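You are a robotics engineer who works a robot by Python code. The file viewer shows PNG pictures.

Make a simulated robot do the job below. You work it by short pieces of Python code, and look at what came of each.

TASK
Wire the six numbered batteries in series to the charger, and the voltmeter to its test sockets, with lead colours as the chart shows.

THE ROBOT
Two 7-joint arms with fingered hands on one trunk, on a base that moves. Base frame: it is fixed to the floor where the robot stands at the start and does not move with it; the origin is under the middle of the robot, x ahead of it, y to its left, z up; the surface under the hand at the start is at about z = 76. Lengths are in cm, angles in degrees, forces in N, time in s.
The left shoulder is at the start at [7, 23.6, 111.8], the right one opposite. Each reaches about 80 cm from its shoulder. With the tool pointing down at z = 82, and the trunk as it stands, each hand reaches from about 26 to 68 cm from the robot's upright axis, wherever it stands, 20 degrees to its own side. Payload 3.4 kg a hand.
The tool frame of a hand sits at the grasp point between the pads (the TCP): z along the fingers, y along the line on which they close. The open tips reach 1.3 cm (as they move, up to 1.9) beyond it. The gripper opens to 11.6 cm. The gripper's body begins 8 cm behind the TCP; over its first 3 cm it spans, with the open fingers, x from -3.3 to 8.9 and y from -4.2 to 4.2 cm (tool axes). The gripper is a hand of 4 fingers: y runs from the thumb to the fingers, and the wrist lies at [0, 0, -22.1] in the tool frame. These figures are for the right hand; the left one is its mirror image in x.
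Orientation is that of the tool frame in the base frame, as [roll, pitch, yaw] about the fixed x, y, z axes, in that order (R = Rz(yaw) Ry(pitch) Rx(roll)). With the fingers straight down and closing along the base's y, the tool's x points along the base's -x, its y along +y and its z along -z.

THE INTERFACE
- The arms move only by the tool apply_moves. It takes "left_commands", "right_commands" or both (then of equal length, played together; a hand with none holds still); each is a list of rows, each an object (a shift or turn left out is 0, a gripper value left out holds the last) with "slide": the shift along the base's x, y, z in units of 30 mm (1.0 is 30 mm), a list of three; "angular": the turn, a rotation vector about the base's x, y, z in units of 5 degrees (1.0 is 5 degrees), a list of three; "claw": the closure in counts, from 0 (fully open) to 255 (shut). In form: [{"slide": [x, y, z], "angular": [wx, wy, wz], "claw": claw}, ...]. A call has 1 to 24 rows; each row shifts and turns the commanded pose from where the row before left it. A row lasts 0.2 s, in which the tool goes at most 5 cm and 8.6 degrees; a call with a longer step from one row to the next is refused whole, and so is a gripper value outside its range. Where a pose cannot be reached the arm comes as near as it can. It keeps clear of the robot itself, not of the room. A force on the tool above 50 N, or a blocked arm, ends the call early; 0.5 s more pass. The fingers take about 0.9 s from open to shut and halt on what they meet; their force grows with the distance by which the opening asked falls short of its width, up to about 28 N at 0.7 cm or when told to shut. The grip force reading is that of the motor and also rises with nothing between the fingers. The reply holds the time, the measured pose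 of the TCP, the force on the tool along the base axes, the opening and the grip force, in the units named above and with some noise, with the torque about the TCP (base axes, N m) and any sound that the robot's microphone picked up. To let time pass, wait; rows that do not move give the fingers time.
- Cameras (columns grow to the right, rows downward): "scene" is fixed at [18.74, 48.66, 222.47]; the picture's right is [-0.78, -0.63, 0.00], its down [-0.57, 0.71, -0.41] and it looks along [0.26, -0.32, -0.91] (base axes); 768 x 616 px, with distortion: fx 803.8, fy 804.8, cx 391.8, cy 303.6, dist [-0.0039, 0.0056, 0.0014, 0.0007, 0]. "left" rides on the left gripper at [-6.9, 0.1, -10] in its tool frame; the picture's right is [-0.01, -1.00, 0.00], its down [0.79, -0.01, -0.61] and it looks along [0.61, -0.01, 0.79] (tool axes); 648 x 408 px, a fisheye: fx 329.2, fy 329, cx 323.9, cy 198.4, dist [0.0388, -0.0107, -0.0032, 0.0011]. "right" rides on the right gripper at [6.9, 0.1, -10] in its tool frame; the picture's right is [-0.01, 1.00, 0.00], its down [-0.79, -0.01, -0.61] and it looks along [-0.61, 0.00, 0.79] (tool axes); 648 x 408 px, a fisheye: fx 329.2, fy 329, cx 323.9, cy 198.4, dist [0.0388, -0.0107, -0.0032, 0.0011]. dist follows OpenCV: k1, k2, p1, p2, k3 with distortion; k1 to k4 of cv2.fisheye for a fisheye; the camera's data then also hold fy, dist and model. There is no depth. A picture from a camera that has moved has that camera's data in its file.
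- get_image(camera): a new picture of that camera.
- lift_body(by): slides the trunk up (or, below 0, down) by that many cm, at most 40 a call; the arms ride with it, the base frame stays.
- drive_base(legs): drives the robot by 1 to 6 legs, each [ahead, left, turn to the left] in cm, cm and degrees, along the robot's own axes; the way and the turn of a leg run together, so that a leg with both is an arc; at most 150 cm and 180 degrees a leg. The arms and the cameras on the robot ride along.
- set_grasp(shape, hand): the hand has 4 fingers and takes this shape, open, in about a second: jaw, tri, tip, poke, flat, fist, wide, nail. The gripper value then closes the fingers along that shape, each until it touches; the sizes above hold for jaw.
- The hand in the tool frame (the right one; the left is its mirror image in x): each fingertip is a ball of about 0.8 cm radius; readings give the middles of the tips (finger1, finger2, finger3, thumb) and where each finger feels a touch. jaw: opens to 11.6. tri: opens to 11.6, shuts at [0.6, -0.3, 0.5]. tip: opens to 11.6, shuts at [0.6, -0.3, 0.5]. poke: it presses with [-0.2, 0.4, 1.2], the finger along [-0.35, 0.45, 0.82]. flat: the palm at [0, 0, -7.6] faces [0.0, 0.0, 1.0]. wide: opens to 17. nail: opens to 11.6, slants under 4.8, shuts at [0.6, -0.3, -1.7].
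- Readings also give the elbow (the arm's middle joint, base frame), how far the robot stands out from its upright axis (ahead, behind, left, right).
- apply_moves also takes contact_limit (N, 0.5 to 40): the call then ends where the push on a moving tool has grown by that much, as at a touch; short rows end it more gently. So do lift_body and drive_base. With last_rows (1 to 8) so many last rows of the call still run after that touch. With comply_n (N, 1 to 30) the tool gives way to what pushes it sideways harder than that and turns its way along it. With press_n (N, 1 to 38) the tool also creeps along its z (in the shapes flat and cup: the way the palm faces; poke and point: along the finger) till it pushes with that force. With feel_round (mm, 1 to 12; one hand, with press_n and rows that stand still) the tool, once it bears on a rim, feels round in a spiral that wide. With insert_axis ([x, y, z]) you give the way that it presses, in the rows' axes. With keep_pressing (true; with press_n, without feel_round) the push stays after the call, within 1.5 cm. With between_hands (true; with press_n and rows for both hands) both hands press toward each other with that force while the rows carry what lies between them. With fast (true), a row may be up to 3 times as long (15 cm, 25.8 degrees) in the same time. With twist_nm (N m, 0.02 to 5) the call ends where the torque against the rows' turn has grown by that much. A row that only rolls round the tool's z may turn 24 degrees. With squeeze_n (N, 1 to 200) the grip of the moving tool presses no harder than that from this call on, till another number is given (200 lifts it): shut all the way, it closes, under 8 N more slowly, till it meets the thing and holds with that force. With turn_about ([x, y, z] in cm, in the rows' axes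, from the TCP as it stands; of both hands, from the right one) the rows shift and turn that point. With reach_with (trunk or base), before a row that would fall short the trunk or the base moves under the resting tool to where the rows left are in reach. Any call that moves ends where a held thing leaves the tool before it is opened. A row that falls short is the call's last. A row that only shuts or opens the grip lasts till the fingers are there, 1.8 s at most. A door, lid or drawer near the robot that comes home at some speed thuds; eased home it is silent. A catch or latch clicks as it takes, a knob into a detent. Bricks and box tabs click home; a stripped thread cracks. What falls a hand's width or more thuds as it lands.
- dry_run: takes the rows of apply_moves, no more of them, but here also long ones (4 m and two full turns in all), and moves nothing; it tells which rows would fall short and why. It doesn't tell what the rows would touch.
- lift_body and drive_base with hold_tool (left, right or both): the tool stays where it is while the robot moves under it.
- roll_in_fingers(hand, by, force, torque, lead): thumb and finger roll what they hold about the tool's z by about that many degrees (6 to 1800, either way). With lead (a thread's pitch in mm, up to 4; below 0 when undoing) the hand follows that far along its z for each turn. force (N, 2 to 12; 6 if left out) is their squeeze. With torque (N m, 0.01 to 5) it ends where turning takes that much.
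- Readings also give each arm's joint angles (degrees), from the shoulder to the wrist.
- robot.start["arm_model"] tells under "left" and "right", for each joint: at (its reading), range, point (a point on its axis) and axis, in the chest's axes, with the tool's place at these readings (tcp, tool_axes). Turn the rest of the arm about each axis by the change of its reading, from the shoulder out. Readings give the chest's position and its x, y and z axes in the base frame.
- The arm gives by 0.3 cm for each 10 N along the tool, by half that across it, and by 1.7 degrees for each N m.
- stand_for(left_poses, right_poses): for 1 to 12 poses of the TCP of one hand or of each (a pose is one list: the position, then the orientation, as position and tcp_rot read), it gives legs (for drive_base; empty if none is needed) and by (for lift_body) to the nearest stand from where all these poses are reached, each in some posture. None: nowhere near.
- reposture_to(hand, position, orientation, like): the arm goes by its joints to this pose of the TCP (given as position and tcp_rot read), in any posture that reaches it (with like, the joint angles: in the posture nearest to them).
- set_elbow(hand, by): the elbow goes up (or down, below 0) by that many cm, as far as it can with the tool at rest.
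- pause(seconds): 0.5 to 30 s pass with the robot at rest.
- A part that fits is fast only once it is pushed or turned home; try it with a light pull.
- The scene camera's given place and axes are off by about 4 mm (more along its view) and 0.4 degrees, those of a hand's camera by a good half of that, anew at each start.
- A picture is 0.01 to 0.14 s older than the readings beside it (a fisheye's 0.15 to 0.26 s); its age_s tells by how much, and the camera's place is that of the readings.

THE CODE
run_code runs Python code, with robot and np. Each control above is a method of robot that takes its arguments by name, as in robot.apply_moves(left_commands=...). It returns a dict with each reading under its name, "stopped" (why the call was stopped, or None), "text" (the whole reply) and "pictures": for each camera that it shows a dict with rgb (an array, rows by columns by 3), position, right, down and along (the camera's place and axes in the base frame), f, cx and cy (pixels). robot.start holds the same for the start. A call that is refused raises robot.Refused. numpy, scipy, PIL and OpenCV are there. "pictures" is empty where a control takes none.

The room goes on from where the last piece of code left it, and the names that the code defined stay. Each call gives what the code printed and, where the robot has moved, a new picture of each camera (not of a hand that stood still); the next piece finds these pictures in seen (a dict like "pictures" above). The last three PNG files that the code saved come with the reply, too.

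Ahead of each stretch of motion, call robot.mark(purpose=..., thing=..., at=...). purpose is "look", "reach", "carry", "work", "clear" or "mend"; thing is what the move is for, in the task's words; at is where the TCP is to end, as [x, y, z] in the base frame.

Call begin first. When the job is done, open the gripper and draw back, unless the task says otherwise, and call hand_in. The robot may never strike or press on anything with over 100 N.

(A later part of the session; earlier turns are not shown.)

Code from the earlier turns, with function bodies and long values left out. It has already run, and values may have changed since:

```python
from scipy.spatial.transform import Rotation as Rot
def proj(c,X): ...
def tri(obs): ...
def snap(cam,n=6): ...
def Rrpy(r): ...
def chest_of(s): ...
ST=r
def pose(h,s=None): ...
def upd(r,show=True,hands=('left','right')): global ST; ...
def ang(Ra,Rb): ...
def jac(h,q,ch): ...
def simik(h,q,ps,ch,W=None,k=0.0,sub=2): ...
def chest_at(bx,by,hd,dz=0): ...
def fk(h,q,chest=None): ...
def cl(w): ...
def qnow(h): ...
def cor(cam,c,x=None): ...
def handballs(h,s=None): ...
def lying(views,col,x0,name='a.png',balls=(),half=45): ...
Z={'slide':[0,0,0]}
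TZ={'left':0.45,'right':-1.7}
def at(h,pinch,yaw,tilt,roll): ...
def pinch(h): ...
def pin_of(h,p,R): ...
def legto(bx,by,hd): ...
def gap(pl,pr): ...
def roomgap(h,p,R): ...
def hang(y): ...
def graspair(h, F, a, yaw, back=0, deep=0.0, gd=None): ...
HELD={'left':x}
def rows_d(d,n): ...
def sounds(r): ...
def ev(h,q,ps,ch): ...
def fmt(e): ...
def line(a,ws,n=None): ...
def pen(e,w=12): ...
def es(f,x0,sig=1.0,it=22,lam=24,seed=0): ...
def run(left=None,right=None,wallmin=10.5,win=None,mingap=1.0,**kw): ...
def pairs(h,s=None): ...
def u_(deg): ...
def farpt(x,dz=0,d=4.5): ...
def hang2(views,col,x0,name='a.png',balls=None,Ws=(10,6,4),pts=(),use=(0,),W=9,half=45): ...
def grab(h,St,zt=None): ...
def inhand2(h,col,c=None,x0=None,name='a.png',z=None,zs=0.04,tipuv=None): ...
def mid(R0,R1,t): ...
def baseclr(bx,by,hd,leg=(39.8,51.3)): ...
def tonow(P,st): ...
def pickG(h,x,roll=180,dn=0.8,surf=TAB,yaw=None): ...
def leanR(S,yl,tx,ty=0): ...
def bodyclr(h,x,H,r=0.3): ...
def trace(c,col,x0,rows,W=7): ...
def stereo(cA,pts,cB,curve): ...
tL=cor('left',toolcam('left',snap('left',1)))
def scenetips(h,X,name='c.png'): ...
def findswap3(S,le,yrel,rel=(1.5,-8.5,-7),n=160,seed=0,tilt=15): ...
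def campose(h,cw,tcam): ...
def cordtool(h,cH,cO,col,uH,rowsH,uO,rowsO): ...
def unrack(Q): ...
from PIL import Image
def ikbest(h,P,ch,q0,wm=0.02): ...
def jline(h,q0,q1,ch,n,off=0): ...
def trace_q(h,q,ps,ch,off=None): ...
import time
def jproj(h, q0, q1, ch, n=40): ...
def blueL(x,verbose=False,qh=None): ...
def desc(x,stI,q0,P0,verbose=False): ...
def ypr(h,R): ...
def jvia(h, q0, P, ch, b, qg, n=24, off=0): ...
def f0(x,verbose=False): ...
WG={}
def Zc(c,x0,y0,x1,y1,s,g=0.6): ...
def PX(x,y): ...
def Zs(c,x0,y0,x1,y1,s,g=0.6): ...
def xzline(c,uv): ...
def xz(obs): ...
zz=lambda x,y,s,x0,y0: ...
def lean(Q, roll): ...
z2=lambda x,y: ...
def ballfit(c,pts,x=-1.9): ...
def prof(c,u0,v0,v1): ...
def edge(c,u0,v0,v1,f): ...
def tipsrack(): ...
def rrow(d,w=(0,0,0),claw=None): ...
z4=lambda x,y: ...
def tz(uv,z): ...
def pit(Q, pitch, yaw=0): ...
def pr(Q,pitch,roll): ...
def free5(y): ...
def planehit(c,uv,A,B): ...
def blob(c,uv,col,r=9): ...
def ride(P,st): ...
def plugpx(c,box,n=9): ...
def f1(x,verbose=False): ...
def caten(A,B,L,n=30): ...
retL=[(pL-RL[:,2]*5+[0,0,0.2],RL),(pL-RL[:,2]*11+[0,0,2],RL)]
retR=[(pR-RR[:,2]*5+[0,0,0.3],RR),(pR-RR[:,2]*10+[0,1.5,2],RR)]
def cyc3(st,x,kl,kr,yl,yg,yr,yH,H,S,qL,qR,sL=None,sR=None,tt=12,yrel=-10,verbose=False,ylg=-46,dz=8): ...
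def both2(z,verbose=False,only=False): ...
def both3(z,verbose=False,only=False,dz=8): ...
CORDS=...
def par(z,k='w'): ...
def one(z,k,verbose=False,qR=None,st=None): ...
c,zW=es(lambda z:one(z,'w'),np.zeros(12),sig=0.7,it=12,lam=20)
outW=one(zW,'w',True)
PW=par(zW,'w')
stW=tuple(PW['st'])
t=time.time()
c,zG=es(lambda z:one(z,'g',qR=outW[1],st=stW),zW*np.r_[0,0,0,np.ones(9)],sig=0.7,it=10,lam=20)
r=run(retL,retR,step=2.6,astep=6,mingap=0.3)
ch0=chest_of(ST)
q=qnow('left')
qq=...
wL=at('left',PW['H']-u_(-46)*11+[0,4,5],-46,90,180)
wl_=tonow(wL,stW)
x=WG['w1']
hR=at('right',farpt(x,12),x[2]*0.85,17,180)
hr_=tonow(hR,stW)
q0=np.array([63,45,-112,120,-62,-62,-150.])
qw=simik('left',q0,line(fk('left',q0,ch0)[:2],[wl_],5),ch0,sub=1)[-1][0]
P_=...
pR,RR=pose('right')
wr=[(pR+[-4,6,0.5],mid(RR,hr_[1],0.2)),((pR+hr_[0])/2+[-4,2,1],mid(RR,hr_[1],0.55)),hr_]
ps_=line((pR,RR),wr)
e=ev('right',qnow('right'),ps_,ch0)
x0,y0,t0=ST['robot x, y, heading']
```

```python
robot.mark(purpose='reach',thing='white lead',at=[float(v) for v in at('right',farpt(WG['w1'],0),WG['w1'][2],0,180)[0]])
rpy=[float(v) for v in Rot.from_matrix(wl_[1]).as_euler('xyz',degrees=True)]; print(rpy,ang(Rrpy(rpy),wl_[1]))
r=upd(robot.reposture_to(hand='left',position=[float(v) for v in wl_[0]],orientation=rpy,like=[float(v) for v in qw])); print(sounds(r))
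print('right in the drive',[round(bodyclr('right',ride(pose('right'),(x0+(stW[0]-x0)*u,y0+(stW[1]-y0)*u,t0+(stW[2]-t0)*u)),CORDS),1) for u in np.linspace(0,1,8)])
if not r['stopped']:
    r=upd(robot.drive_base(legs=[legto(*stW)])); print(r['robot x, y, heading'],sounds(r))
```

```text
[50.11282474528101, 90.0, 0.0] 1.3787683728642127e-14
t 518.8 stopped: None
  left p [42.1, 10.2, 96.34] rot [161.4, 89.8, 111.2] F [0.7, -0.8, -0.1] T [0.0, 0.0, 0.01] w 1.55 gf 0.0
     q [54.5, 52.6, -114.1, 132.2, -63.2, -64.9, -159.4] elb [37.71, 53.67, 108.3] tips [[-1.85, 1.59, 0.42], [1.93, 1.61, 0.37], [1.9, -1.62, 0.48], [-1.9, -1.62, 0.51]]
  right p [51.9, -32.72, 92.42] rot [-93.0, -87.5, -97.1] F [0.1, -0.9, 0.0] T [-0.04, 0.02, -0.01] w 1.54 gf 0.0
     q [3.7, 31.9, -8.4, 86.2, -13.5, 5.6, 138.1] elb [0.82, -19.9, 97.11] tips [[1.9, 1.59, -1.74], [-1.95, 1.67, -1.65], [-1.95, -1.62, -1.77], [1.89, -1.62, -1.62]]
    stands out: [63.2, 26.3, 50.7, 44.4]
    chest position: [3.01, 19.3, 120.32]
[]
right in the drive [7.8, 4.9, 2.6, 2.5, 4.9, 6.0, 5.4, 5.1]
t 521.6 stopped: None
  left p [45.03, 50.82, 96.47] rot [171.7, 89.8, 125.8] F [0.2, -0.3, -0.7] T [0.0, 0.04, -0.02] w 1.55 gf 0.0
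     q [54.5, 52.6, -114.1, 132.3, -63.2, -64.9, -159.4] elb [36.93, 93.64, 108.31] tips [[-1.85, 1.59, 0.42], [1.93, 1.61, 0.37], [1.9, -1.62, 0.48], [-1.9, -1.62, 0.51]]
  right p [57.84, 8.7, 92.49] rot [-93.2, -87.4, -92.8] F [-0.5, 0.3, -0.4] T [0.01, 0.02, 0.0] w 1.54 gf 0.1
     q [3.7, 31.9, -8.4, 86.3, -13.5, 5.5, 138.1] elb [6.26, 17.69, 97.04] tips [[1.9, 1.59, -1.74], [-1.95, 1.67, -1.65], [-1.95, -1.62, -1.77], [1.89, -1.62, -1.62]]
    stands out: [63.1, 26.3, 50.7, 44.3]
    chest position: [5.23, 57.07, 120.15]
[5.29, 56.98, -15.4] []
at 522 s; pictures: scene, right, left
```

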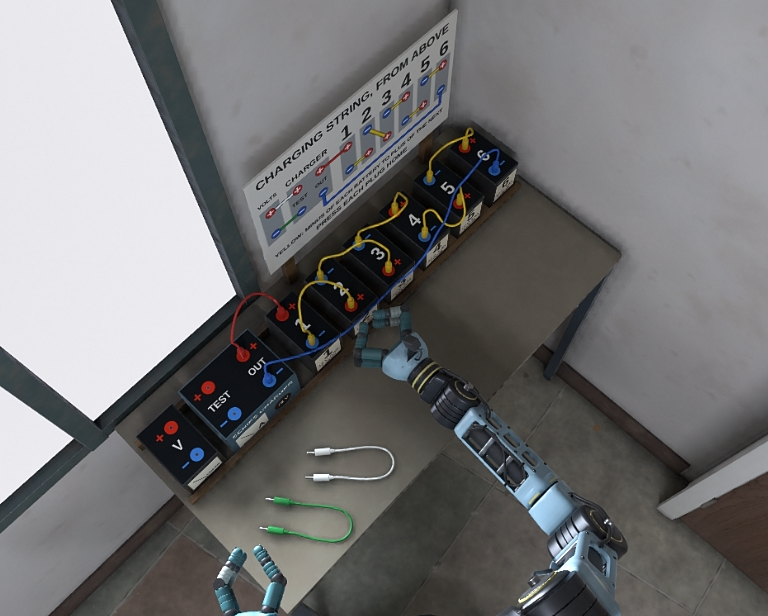

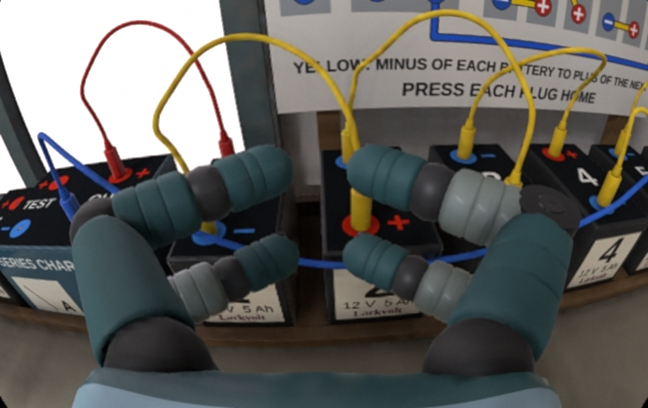

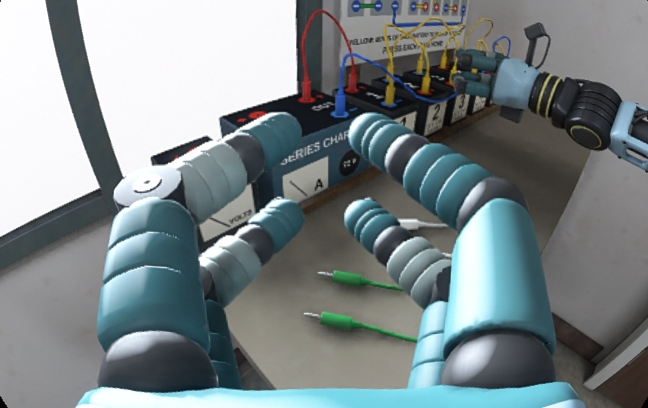

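```python
TZ['right']=-1.55; COL='w'; ch=chest_of(ST); cs=cor('scene',snap('scene',8)); xw=lying([cs],'w',WG['w1'],name=None); xw2=lying([cs],'w',WG['w2'],name=None)
pR,RR=pose('right'); hR=at('right',farpt(xw,9),xw[2]-2,10,180)
best=None
for a1,b1,h1 in [(-4,3,1),(-5,2,2),(-3,4,0),(-6,4,3)]:
    for f1_,f2_ in [(0.2,0.55),(0.3,0.65)]:
        wr=[(pR+[a1,b1,h1],mid(RR,hR[1],f1_)),((pR+hR[0])/2+[a1*0.6,1,2+h1],mid(RR,hR[1],f2_)),hR]; ps_=line((pR,RR),wr); e=ev('right',qnow('right'),ps_+line(hR,[at('right',farpt(xw,0),xw[2],0,180)])[1:],ch)
        cc=min(bodyclr('right',P_,CORDS) for P_ in ps_); print(a1,b1,h1,f1_,fmt(e),cc,min(gap(pose('left'),P_) for P_ in ps_).__round__(1)); c=pen(e)+max(0,e['dq']-14)+max(0,4-cc)*5+0.02*e['tot']
        if best is None or c<best[0]: best=(c,wr)
r=run(right=best[1],rclaw=cl(2.0),step=3.0,astep=7,still=2); print(sounds(r))
cR=cor('right',snap('right',6)); xw=lying([cR],'w',xw,balls=handballs('right')); Image.fromarray(cR['rgb']).resize((1296,816)).save('b.png')
```

```text
plug face [52.33 30.17 76.65] heading 44.2 n [38] rms 0.13
plug face [49.51 33.79 76.65] heading 38.6 n [38] rms 0.13
-4 3 1 0.2 q [ 64  29 -93  72  73 -69  77] elb [ 25.  16. 109.] zmin 100 wall 46.5 margin 24 err 0.0 dq 20 5.1 14.5
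-4 3 1 0.3 q [  73   28 -107   72   83  -62   79] elb [ 26.  16. 112.] zmin 100 wall 46.2 margin 23 err 0.0 dq 25 5.1 14.5
-5 2 2 0.2 q [ 63  29 -90  72  71 -71  77] elb [ 24.  16. 109.] zmin 101 wall 46.3 margin 23 err 0.0 dq 22 5.1 14.5
-5 2 2 0.3 q [  72   28 -105   72   81  -63   79] elb [ 26.  16. 112.] zmin 101 wall 46.0 margin 22 err 0.0 dq 28 5.1 14.5
-3 4 0 0.2 q [ 66  29 -95  72  75 -68  78] elb [ 25.  16. 110.] zmin 100 wall 46.8 margin 25 err 0.0 dq 19 5.1 14.5
-3 4 0 0.3 q [  74   27 -109   72   84  -61   79] elb [ 26.  16. 112.] zmin 100 wall 46.5 margin 24 err 0.0 dq 23 5.1 14.5
-6 4 3 0.2 q [ 57  29 -80  72  64 -75  75] elb [ 24.  17. 107.] zmin 101 wall 46.3 margin 23 err 0.0 dq 20 5.1 14.5
-6 4 3 0.3 q [ 61  29 -87  72  69 -72  76] elb [ 24.  16. 108.] zmin 100 wall 46.0 margin 23 err 0.0 dq 22 5.1 14.5
 right q [ 71  42 -88  91  77 -69  82] elb [ 22.  11. 113.] elb zmin 99 wall(elb,wrist) 46.8 54.3 wrist zmin 92 margin 25 err 0.0 dq 16
 rows 14 hand gap 14.5
t 525.1 stopped: None
  right p [50.84, 28.36, 84.63] rot [-179.9, -10.0, 42.2] F [0.0, 0.0, 0.3] T [-0.01, 0.0, 0.0] w 1.93 gf 0.1
     q [67.8, 42.0, -84.1, 90.5, 75.0, -71.2, 81.3] elb [21.24, 11.42, 112.09] tips [[1.97, 1.84, -1.63], [-1.91, 1.76, -1.63], [-1.93, -1.82, -1.74], [1.96, -1.82, -1.66]]
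    left_mean force: [0.0, 0.4, -0.06]
    right_mean force: [0.09, -0.46, -0.53]
    right joints allow a turn about the tool's z of: [90.0, -250.0]
    stands out: [58.8, 26.3, 50.7, 46.6]
    chest position: [5.2, 56.99, 120.16]
[]
plug face [52.41 29.97 76.65] heading 43.8 n [36] rms 0.51
at 525 s; pictures: scene, right, left, a.png, b.png
```

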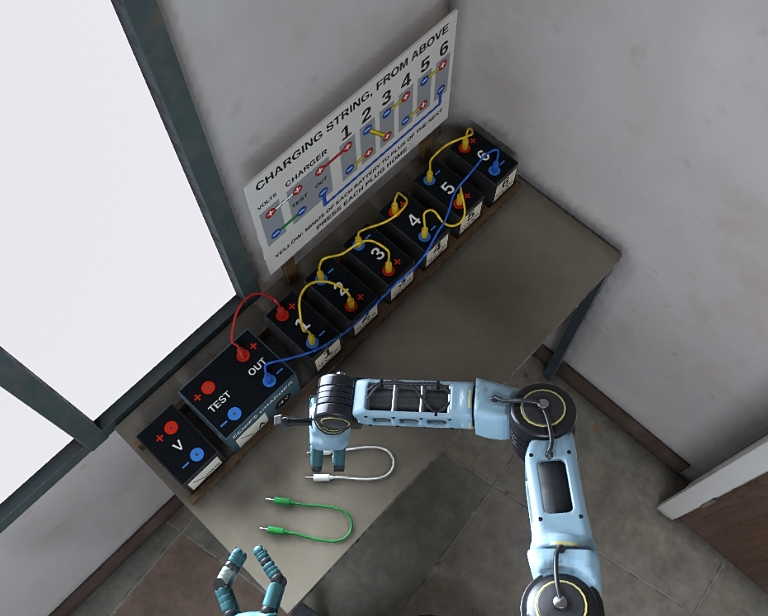

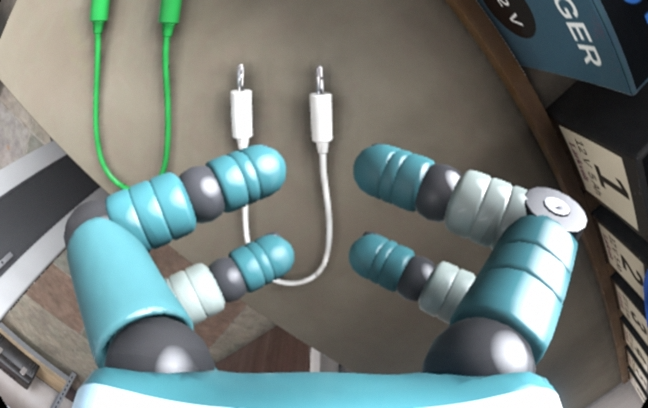

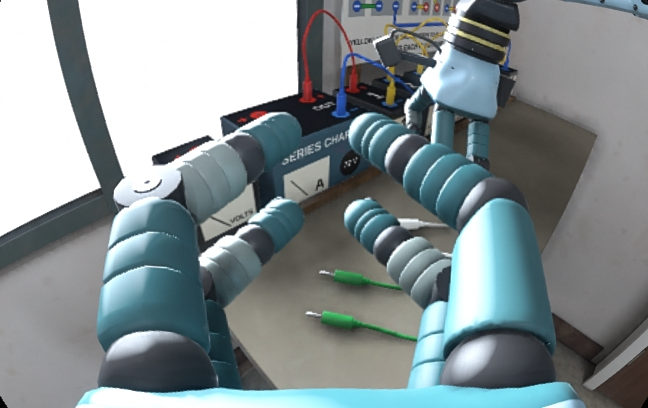

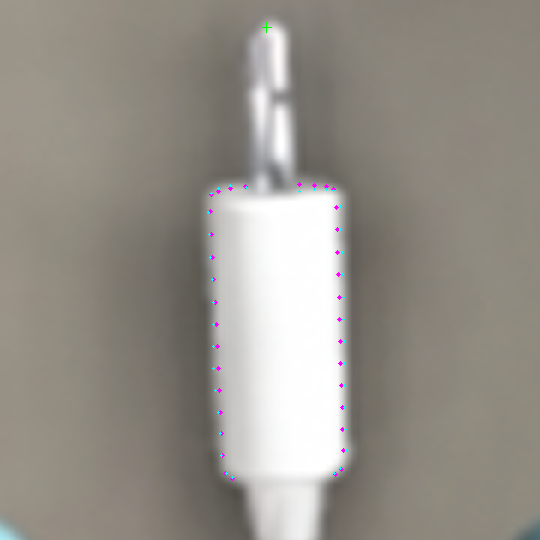

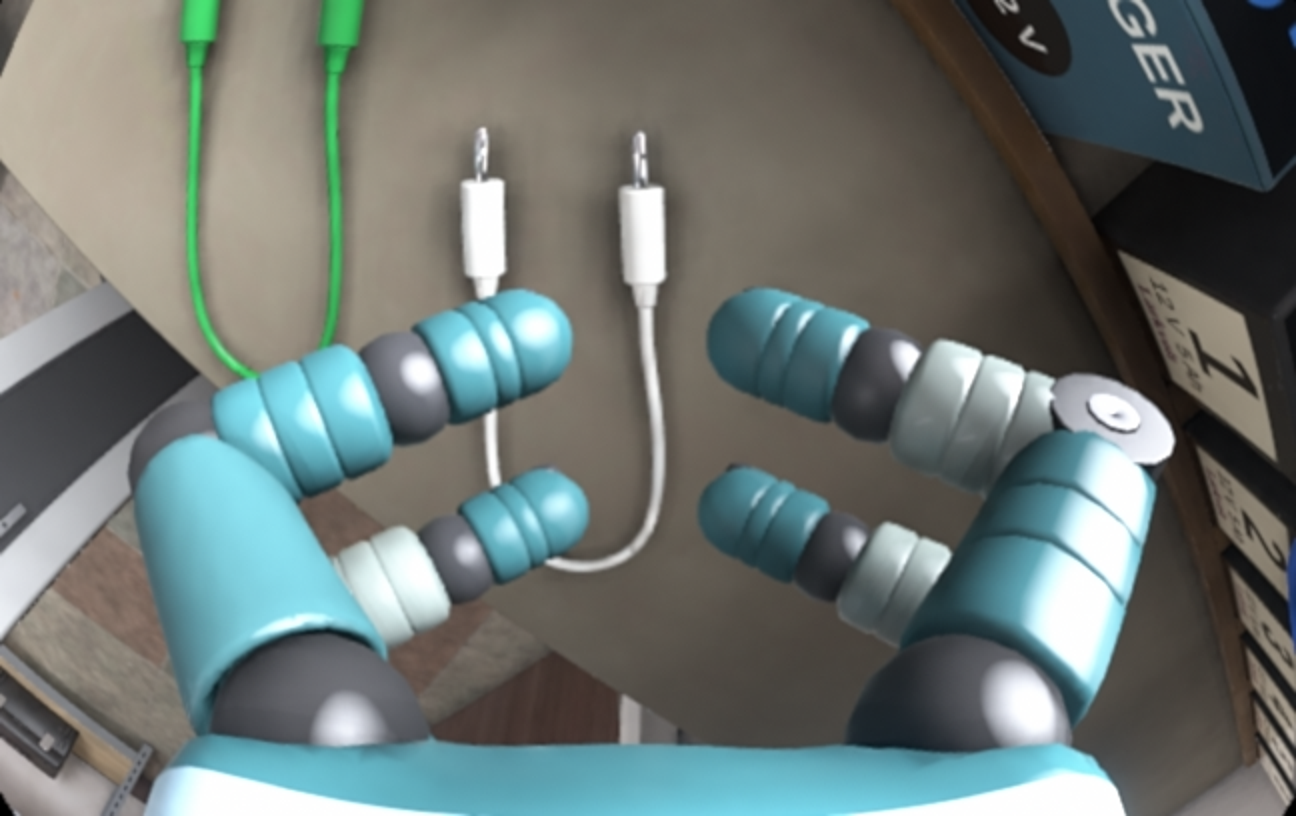

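```python
r=pickG('right',xw,dn=1.1)
robot.mark(purpose='carry',thing='white lead',at=[float(v) for v in at('right',PW['H']+u_(22)*4.8+[0,0,21.5],22,12,180)[0]])
r=upd(robot.apply_moves(right_commands=rows_d([0,0,3.2],4)+[Z]),hands=('right',)); print(pairs('right'),r.get('right_touch'),sounds(r))
c=snap('right',3); Zc(c,224,40,424,340,4,1.0).save('b.png')
```

```text
on table z [50.29, 28.09, 75.08] [-0.01, -0.3, 0.37] [None, [-1.94, 1.62, -0.84], [-2.03, -1.58, -0.84], [1.63, -1.61, -0.78]]
on table z [50.28, 28.1, 75.05] [0.44, -0.5, 3.42] [None, [-1.96, 1.59, -0.93], [-1.99, -1.57, -0.84], [1.44, -1.62, -0.76]]
shut [50.29, 28.09, 75.03] [-0.02, -0.14, 4.24] (1.41, 2.39) [[1.87, 0.66, -1.57], [-1.86, 0.29, -1.1], [-2.0, -0.3, -1.18], [1.92, -0.54, -1.65]] [[1.86, 1.26, -1.79], [-1.85, 0.74, -1.78], [-1.82, -0.67, -1.81], [1.81, -1.13, -1.84]]
t 531.8 stopped: None
  right p [50.17, 28.09, 78.27] rot [179.9, -0.2, 43.7] F [0.3, 0.5, 0.3] T [0.01, -0.02, 0.0] w 0.53 gf 5.0
     q [64.9, 32.4, -88.8, 77.5, 71.3, -73.4, 78.9] elb [24.11, 14.95, 109.77] tips [[1.85, 1.23, -1.77], [-1.91, 0.7, -1.61], [-1.92, -0.74, -1.7], [1.81, -1.13, -1.84]]
    right_touch: [[1.88, 0.57, -1.71], -, -, [1.95, -0.58, -1.61]]
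    right joints allow a turn about the tool's z of: [100.0, -250.0]
    stands out: [58.4, 26.3, 50.7, 42.4]
    chest position: [5.3, 56.99, 120.28]
(1.44, 2.36) [[1.88, 0.57, -1.71], None, None, [1.95, -0.58, -1.61]] []
at 532 s; pictures: scene, right, left, b.png
```

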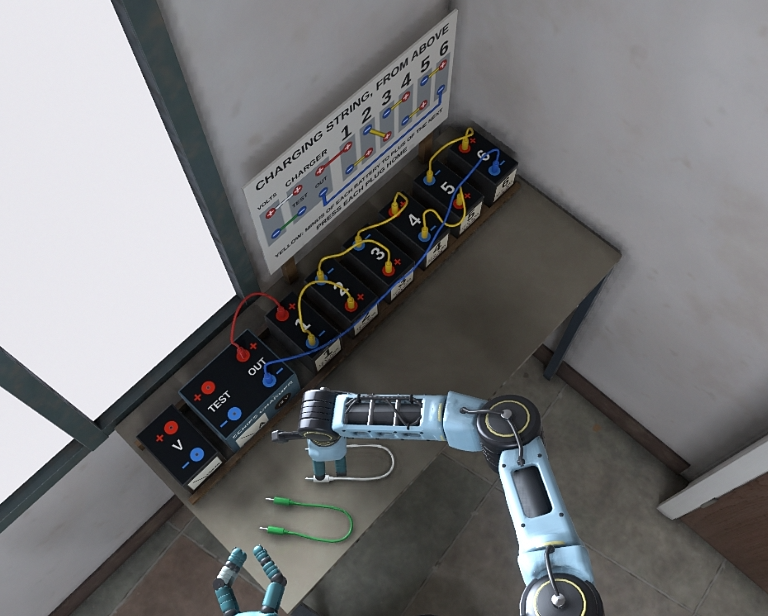

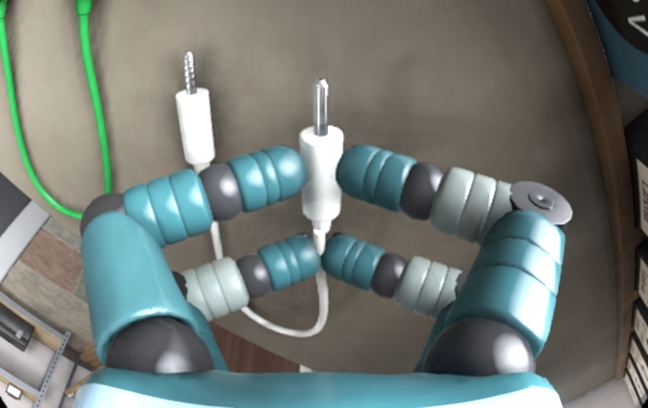

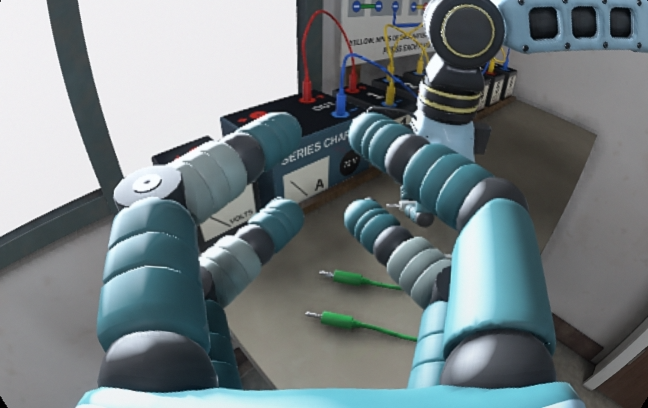

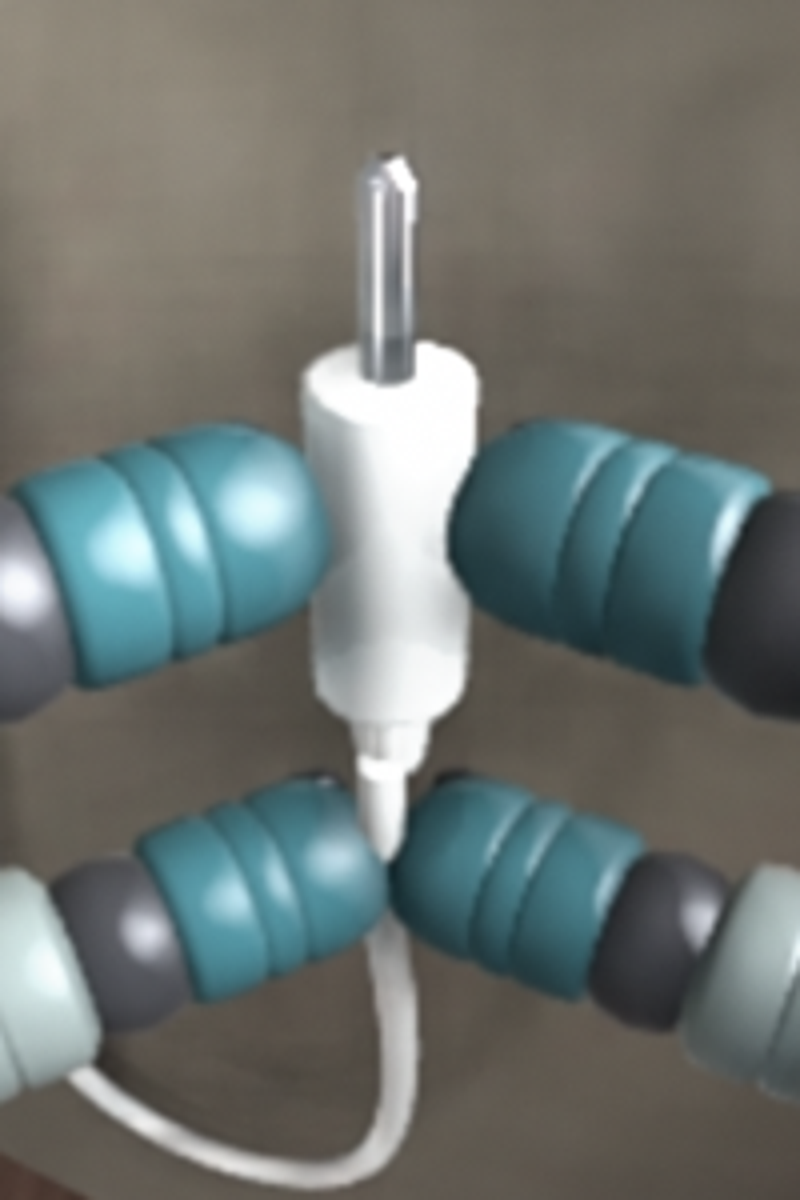

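```python
P0=pinch('right'); H=np.array([52.5,37,89.5]); top=at('right',H+u_(22)*4.8+[0,0,21.5],22,13,180)
wr=[at('right',P0+[0,1,11],41,2,180),at('right',P0+[2,4,23],33,8,180),top]
wl=[at('left',H-u_(-46)*9+[0,0.5,0.5],-46,90,180)]
r=run(wl,wr,lclaw=cl(2.8),win={'left':(0.6,1)},step=2.0,astep=3,still=2); print(pairs('right'),r.get('right_touch'),sounds(r))
time.sleep(2.5); cs=cor('scene',snap('scene',6)); cL=cor('left',snap('left',4)); Image.fromarray(cL['rgb']).resize((1296,816)).save('b.png')
```

```text
left q [  51   36 -111  116  -61  -66 -158] elb [ 38.  87. 104.] elb zmin 104 wall(elb,wrist) 130.3 103.1 wrist zmin 92 margin 12 err 0.0 dq 2
 right q [ 93  16 -74  72  83 -95 108] elb [ 30.  21. 123.] elb zmin 111 wall(elb,wrist) 54.8 72.4 wrist zmin 101 margin 20 err 0.0 dq 4
 rows 19 hand gap 11.6
t 536.2 stopped: None
  left p [45.94, 44.33, 91.81] rot [171.9, 89.9, 126.0] F [0.1, 0.0, 0.6] T [0.02, 0.0, -0.01] w 2.8 gf 0.0
     q [49.6, 35.9, -110.5, 115.2, -61.1, -66.1, -158.3] elb [38.27, 87.01, 104.55] tips [[-1.91, 2.14, 0.45], [1.93, 2.23, 0.37], [1.95, -2.08, 0.58], [-1.91, -2.12, 0.47]]
  right p [59.13, 39.82, 109.98] rot [-179.7, -12.5, 22.0] F [0.7, 0.2, 0.0] T [-0.01, 0.0, 0.02] w 0.52 gf 4.8
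     q [92.3, 15.2, -72.2, 71.5, 82.3, -96.0, 108.2] elb [30.75, 21.15, 122.45] tips [[1.85, 1.23, -1.77], [-1.91, 0.7, -1.61], [-1.92, -0.74, -1.7], [1.81, -1.13, -1.84]]
    left_mean force: [0.4, -0.52, -0.02]
    right_mean force: [0.67, 0.3, -0.09]
    right_touch: [[1.88, 0.56, -1.69], -, -, [1.82, -0.57, -1.57]]
    left joints allow a turn about the tool's z of: [30.0, -360.0]
    right joints allow a turn about the tool's z of: [60.0, -280.0]
    stands out: [62.8, 26.3, 44.3, 35.4]
    chest position: [5.41, 57.01, 120.48]
(1.44, 2.36) [[1.88, 0.56, -1.69], None, None, [1.82, -0.57, -1.57]] []
at 538 s; pictures: scene, right, left, b.png
```

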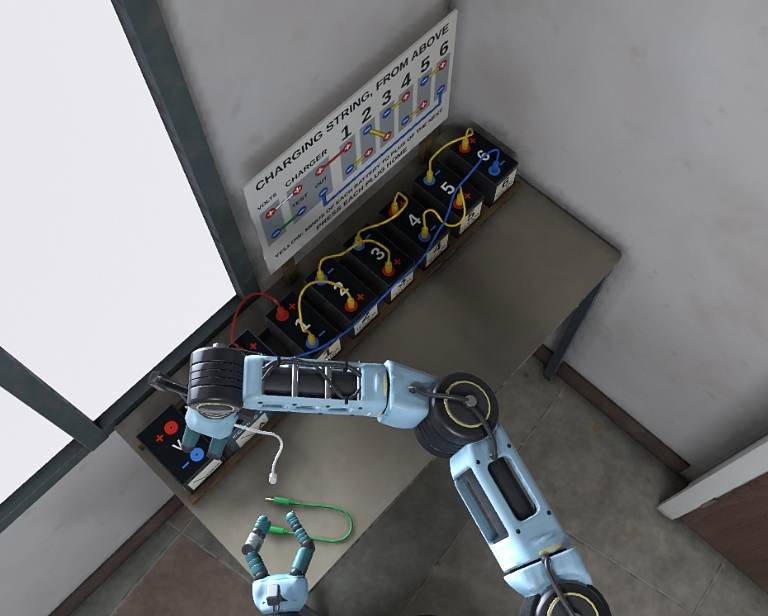

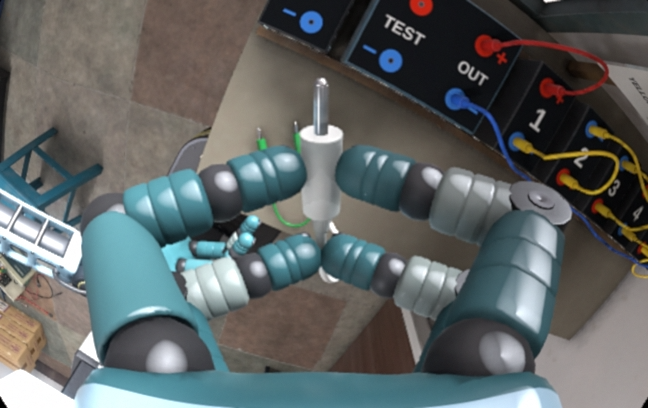

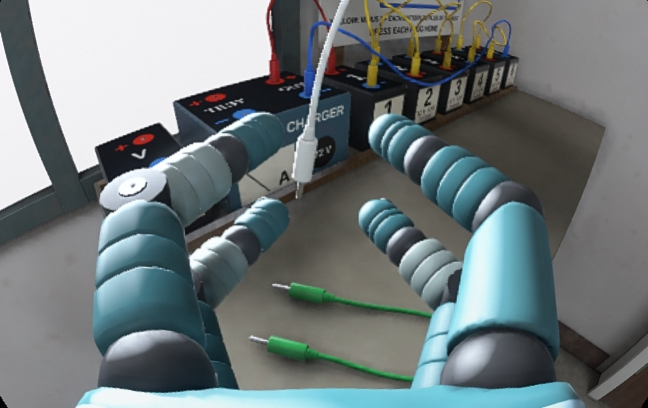

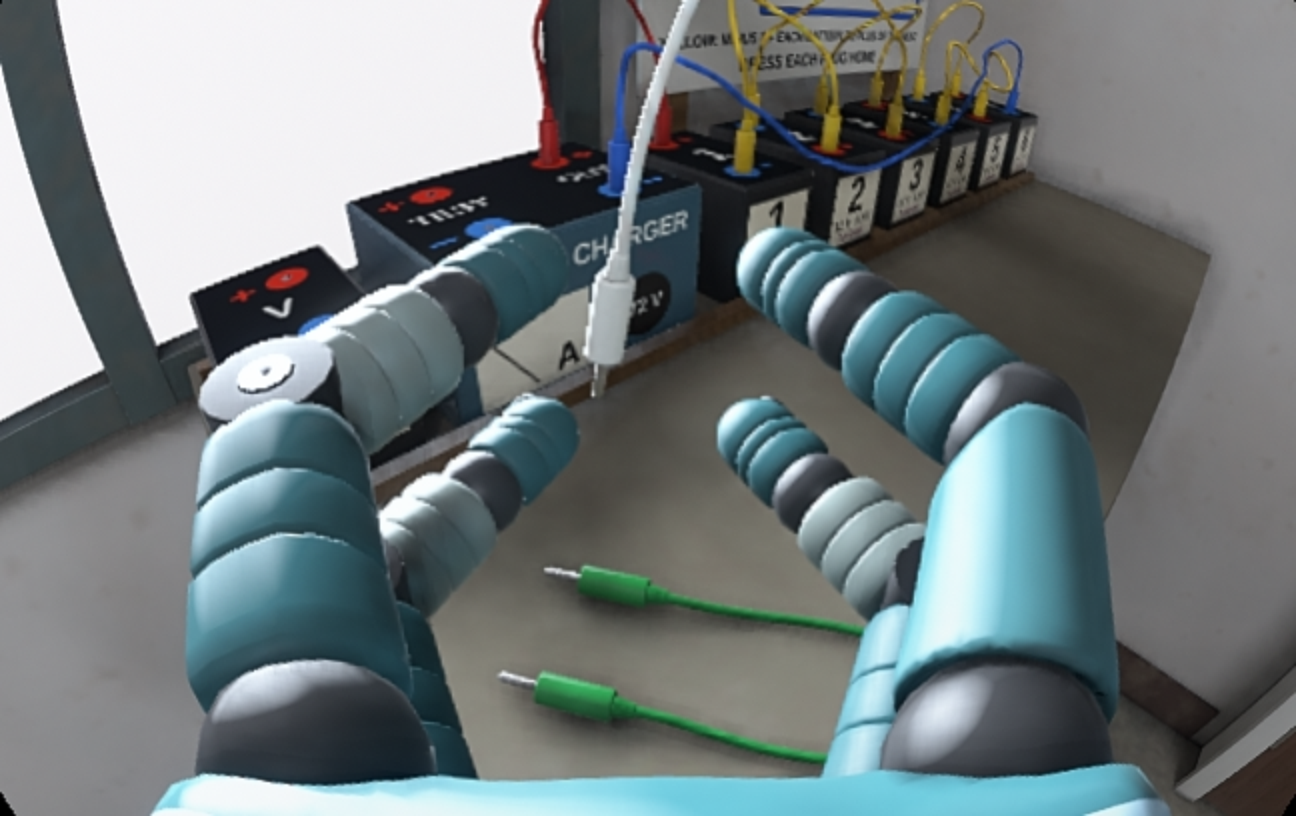

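```python
cs=cor('scene',snap('scene',6)); cL=cor('left',snap('left',4))
Pm,e=tri([(cs,(273,478)),(cL,(304,160))]); print(Pm,e)
xh=hang2([cL,cs],'w',[Pm[0],Pm[1],Pm[2]-1.4,5,8])
F_,a_=hang(xh); u1=proj(cs,F_-a_*4); u2=proj(cL,F_-a_*4)
ts=trace(cs,'w',u1[0],list(range(int(u1[1])-1,int(u1[1])-20,-2)),W=4); tl=trace(cL,'w',u2[0],list(range(int(u2[1]),20,-4)),W=6); P3=stereo(cs,ts,cL,tl); print(P3.round(2))
```

```text
[52.3  39.35 87.95] [0.05233437926178842, 0.05233437926179225]
hanging face [52.41 39.63 86.73] lean [ 2.  12.3] sleeve [52.29 38.88 90.19] n [38, 38] rms 0.47 ['rear -0.2 q 0.17 pin [-0.2 -0.5] q 1.8']
[[52.3  38.74 91.15  0.02]
 [52.58 38.49 91.01  0.03]
 [52.82 38.22 90.85  0.  ]
 [52.4  38.1  93.04  0.  ]
 [52.44 37.86 93.55  0.  ]
 [52.22 37.63 94.79  0.  ]
 [52.03 37.38 95.85  0.  ]
 [52.09 37.11 96.14  0.  ]
 [52.24 36.81 96.12  0.08]
 [52.42 36.53 96.07  0.14]]
at 538 s; pictures: a.png
```

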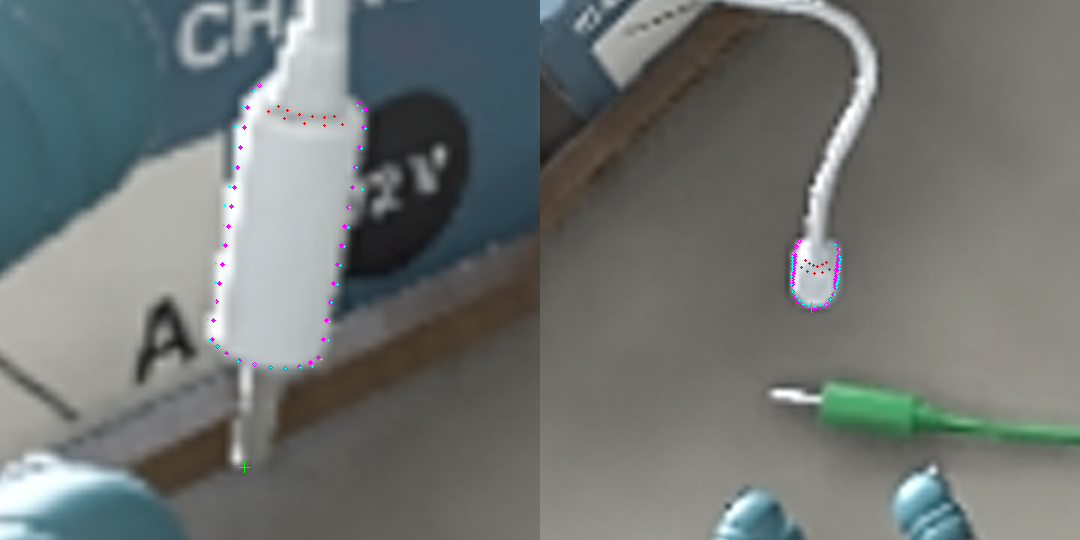

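```python
a2=np.array([0.01,0.25,-1]); a2/=np.linalg.norm(a2); S2=F_-a_*3.55; ch=chest_of(ST)
for yw in (-46,-52,-58):
    Gp=graspair('left',S2+a2*3.55,a2,yw); print(yw,ypr('left',Gp[1]).round(),fmt(ev('left',qnow('left'),line(pose('left'),[Gp]),ch)),gap(Gp,pose('right')))
Gp=graspair('left',S2+a2*3.55,a2,-52); robot.mark(purpose='reach',thing='white lead: its hanging plug',at=[float(v) for v in Gp[0]])
r=run([(Gp[0]-Gp[1][:,2]*3,Gp[1]),Gp],lclaw=cl(2.0),step=1.8,astep=4,still=3,show=False); print(r['left_fingertips'],r.get('right_touch'))
cs=cor('scene',snap('scene',6)); cL=cor('left',snap('left',4))
xh=hang2([cL,cs],'w',xh); pc,Rc=campose('left',cL,tL); F_,a_=hang(xh); St=Rc.T@(F_-a_*3.55-pc); print('sleeve in tool',St)
scenetips('left',F_-a_*5); Zc(cL,244,40,404,320,4,1.0).save('b.png')
u1=proj(cs,F_-a_*4); u2=proj(cL,F_-a_*4)
try: print(cordtool('left',cL,cs,'w',u2[0],list(range(int(u2[1]),10,-4)),u1[0],list(range(int(u1[1])-2,int(u1[1])-18,-2))).round(2))
except Exception as e: print(e)
```

```text
-46 [-44.  81. 170.] q [  67   24 -114  107  -34  -63 -169] elb [ 43.  81. 109.] zmin 105 wall 124.4 margin 2 err 0.0 dq 12 12.893814423159982
-52 [-50.  79. 171.] q [  68   28 -114  108  -36  -55 -167] elb [ 43.  82. 110.] zmin 105 wall 126.0 margin 4 err 0.0 dq 11 12.26442139555209
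-58 [-56.  79. 172.] q [  65   33 -108  108  -39  -43 -168] elb [ 42.  84. 109.] zmin 106 wall 128.2 margin 4 err 0.0 dq 8 11.661688946619615
 left q [  67   29 -113  108  -36  -54 -168] elb [ 43.  82. 110.] elb zmin 105 wall(elb,wrist) 126.3 98.9 wrist zmin 92 margin 3 err 0.0 dq 9
 rows 6 hand gap 12.3
[[-1.88, 1.75, 0.44], [1.91, 1.77, 0.46], [1.86, -1.8, 0.5], [-1.85, -1.82, 0.5]] [[1.89, 0.61, -1.53], None, None, [1.77, -0.63, -1.59]]
hanging face [51.98 39.45 87.16] lean [3.8 7.9] sleeve [51.74 38.96 90.67] n [37, 38] rms 0.55 ['rear 0.2 q 0.18 pin [0.2 0.2] q 1.8']
sleeve in tool [ 1.73 -0.2   0.28]
[[ 0.27 -0.02  0.15  0.01]
 [ 0.66 -0.04  0.66  0.  ]
 [ 0.99 -0.03  1.16  0.01]
 [ 1.36 -0.03  1.67  0.02]
 [-1.46 -0.07  0.8   0.  ]
 [ 3.8  -0.19  3.45  0.  ]
 [-3.12 -0.21  0.77  0.  ]
 [-3.74 -0.28  0.84  0.  ]]
at 540 s; pictures: scene, left, a.png, c.png, b.png
```

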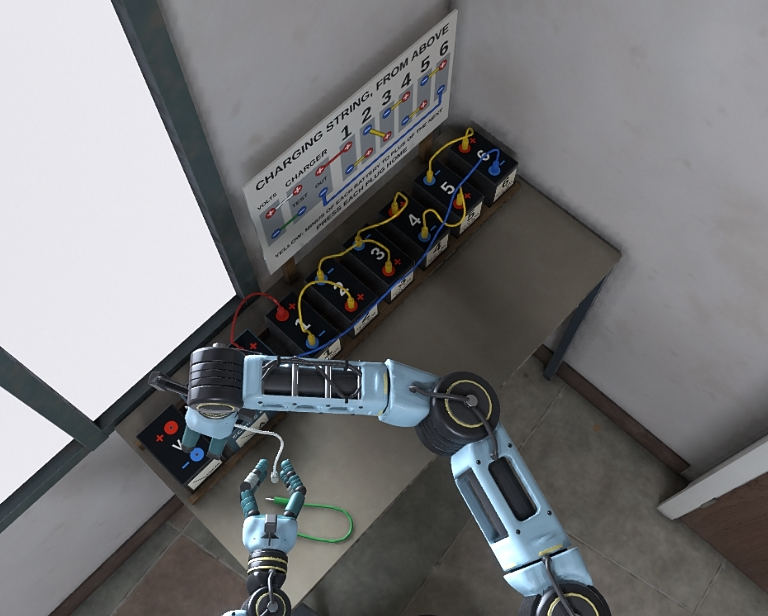

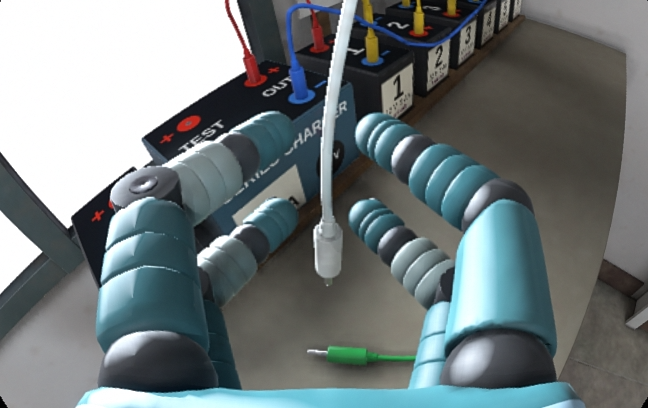

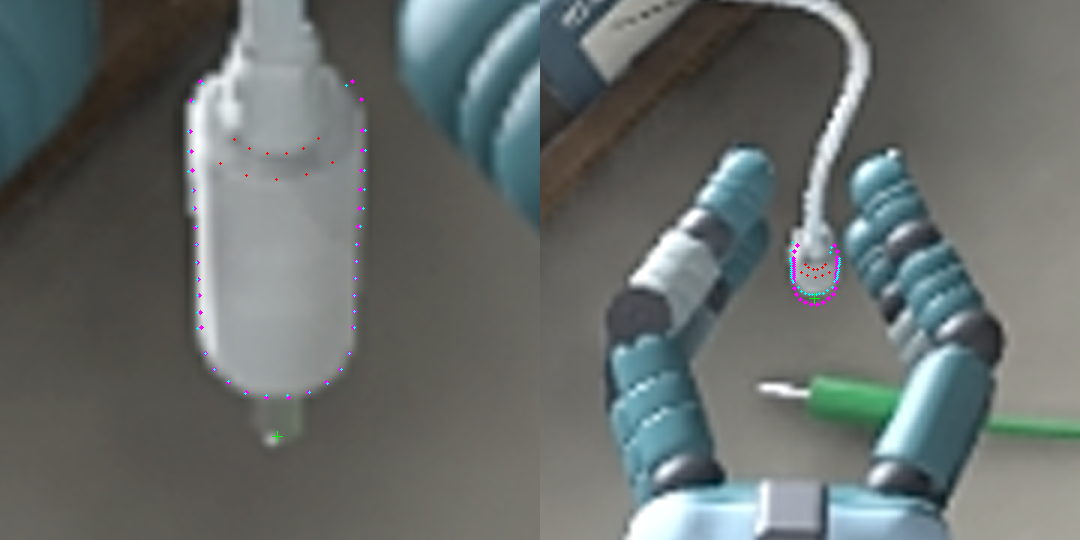

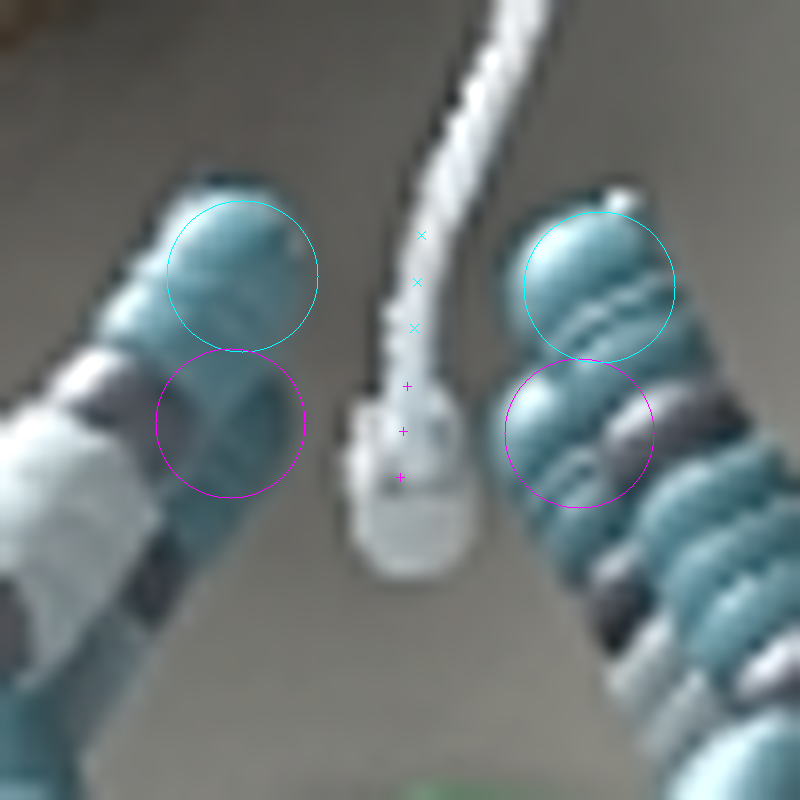

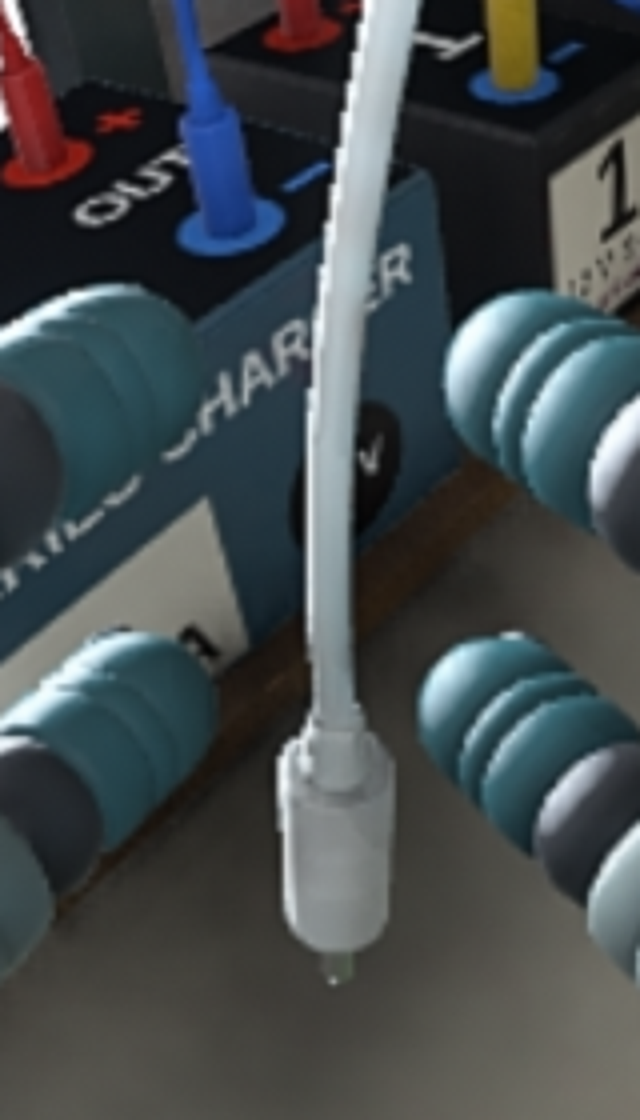

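```python
import inspect
St=np.array([1.88,-0.18,0.45])
r=grab('left',St,zt=0.52)
xl,_=inhand2('left','w',None,[3.5,0,0.5,0,0]); HELD['left']=xl
print(ST['left_joints'] if 'left_joints' in ST else qnow('left'))
```

```text
moved [-0.18 -0.06  0.  ] (1.81, 1.67) [None, [1.98, 0.18, 0.56], [2.06, -0.21, 0.63], None] [[-1.84, 0.9, 0.66], [1.93, 0.85, 0.52], [1.95, -0.96, 0.49], [-1.88, -0.77, 0.63]] []
left in hand: d 3.52 y -0.12 z 0.59 yaw -0.2 pitch 5.3 tip [ 7.   -0.14  1.07] n 29 rms 0.17 bias 0.39 rear shift 0.8 q 0.21 pin off [ 0.   -0.25] q 2.4
[  71.3   26.7 -116.6  108.9  -33.9  -56.8 -165.8]
at 541 s; pictures: scene, left
```

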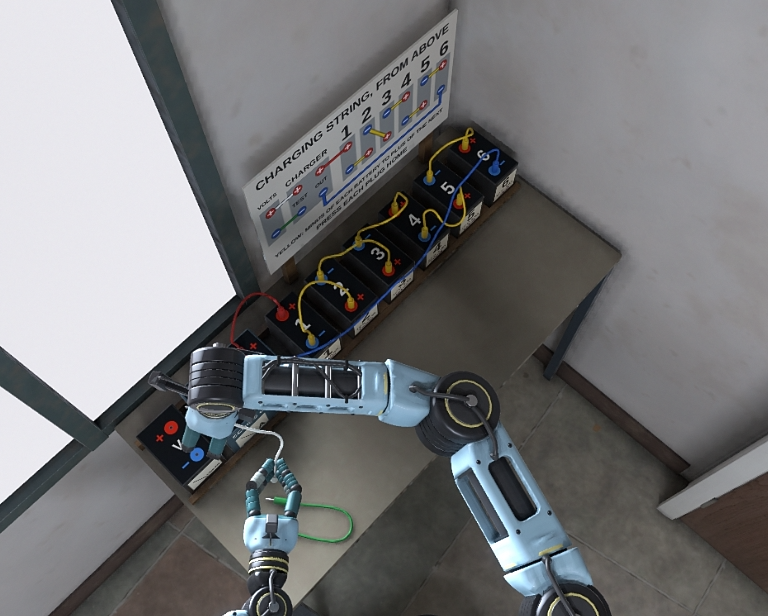

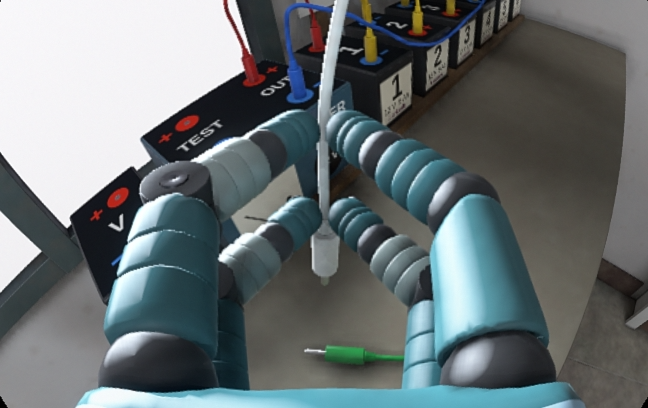

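```python
print(pose('left')[0], pinch('left'), pinch('right'))
S=np.array([58,45,102.]); yl=-56
le=leanR(S,yl,9,-3)
wl,wr,win=findswap3(S,le,3,rel=(0.5,-11.5,-7))
```

```text
[51.69 38.56 92.3 ] [51.99 38.69 90.37] [ 57.13  38.94 111.14]
gap 3.0 slack 17.9 rows 9 via [59.5 30.  98.5] cords 4.5 {'left': (np.float64(0.3), 1)}
 left q [  87   49 -113  120  -36  -36 -159] elb [ 42.  91. 118.] elb zmin 111 wall(elb,wrist) 125.4 98.7 wrist zmin 97 margin 6 err 0.0 dq 4
 right q [ 79  23 -82  75  71 -78 124] elb [ 28.  18. 116.] elb zmin 116 wall(elb,wrist) 59.7 74.6 wrist zmin 115 margin 22 err 0.0 dq 7
[12.3 11.2 10.4  8.8  6.8  4.1  3.   4.   3.3  3.8] [17.9 16.2 14.7 11.8  9.9  9.6 11.1 13.4 13.9 15.3] [20.4 18.7 17.1 14.  11.3  8.7  6.5  5.8  4.2  3.7]
at 541 s; pictures: none, as the robot has not moved
```

```python
robot.mark(purpose='carry',thing='white lead',at=le[0].round(1).tolist())
r=run(wl,wr,win=win,step=2.6,astep=7,still=2)
print(pairs('left'),pairs('right'),sounds(r),qnow('left'),qnow('right'))
```

```text
left q [  87   49 -113  120  -36  -36 -159] elb [ 42.  91. 118.] elb zmin 111 wall(elb,wrist) 125.4 98.7 wrist zmin 97 margin 6 err 0.0 dq 4
 right q [ 79  23 -82  75  71 -78 124] elb [ 28.  18. 116.] elb zmin 116 wall(elb,wrist) 59.7 74.6 wrist zmin 115 margin 22 err 0.0 dq 7
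 rows 9 hand gap 3.0
t 543.9 stopped: None
  left p [57.87, 45.16, 103.59] rot [126.4, 80.6, 70.3] F [-0.7, 0.2, -1.2] T [0.02, 0.01, 0.01] w 0.02 gf 15.0
     q [86.3, 49.3, -113.8, 119.4, -38.2, -35.7, -157.6] elb [42.01, 91.18, 117.81] tips [[-1.84, 0.9, 0.66], [1.93, 0.85, 0.52], [1.95, -0.96, 0.49], [-1.88, -0.77, 0.63]]
  right p [60.95, 33.59, 93.82] rot [179.6, -15.3, 3.1] F [-0.5, 0.7, -0.5] T [0.03, -0.01, 0.02] w 0.52 gf 4.6
     q [78.6, 23.2, -81.9, 75.3, 70.0, -78.1, 124.1] elb [28.69, 17.93, 115.64] tips [[1.85, 1.23, -1.77], [-1.91, 0.7, -1.61], [-1.92, -0.74, -1.7], [1.92, -1.14, -1.76]]
    left_mean force: [0.14, -0.26, -0.24]
    left_touch: [-, [2.0, 0.23, 0.72], [2.0, -0.31, 0.69], -]
    right_mean force: [0.26, 0.15, -0.43]
    right_touch: [[1.91, 0.6, -1.75], -, -, [1.76, -0.62, -1.61]]
    left joints allow a turn about the tool's z of: [40.0, -360.0]
    right joints allow a turn about the tool's z of: [50.0, -290.0]
    stands out: [66.1, 26.3, 49.6, 38.7]
    chest position: [5.45, 56.93, 120.24]
(1.81, 1.67) (1.44, 2.37) [] [  86.3   49.3 -113.8  119.4  -38.2  -35.7 -157.6] [ 78.6  23.2 -81.9  75.3  70.  -78.1 124.1]
at 544 s; pictures: scene, right, left
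```

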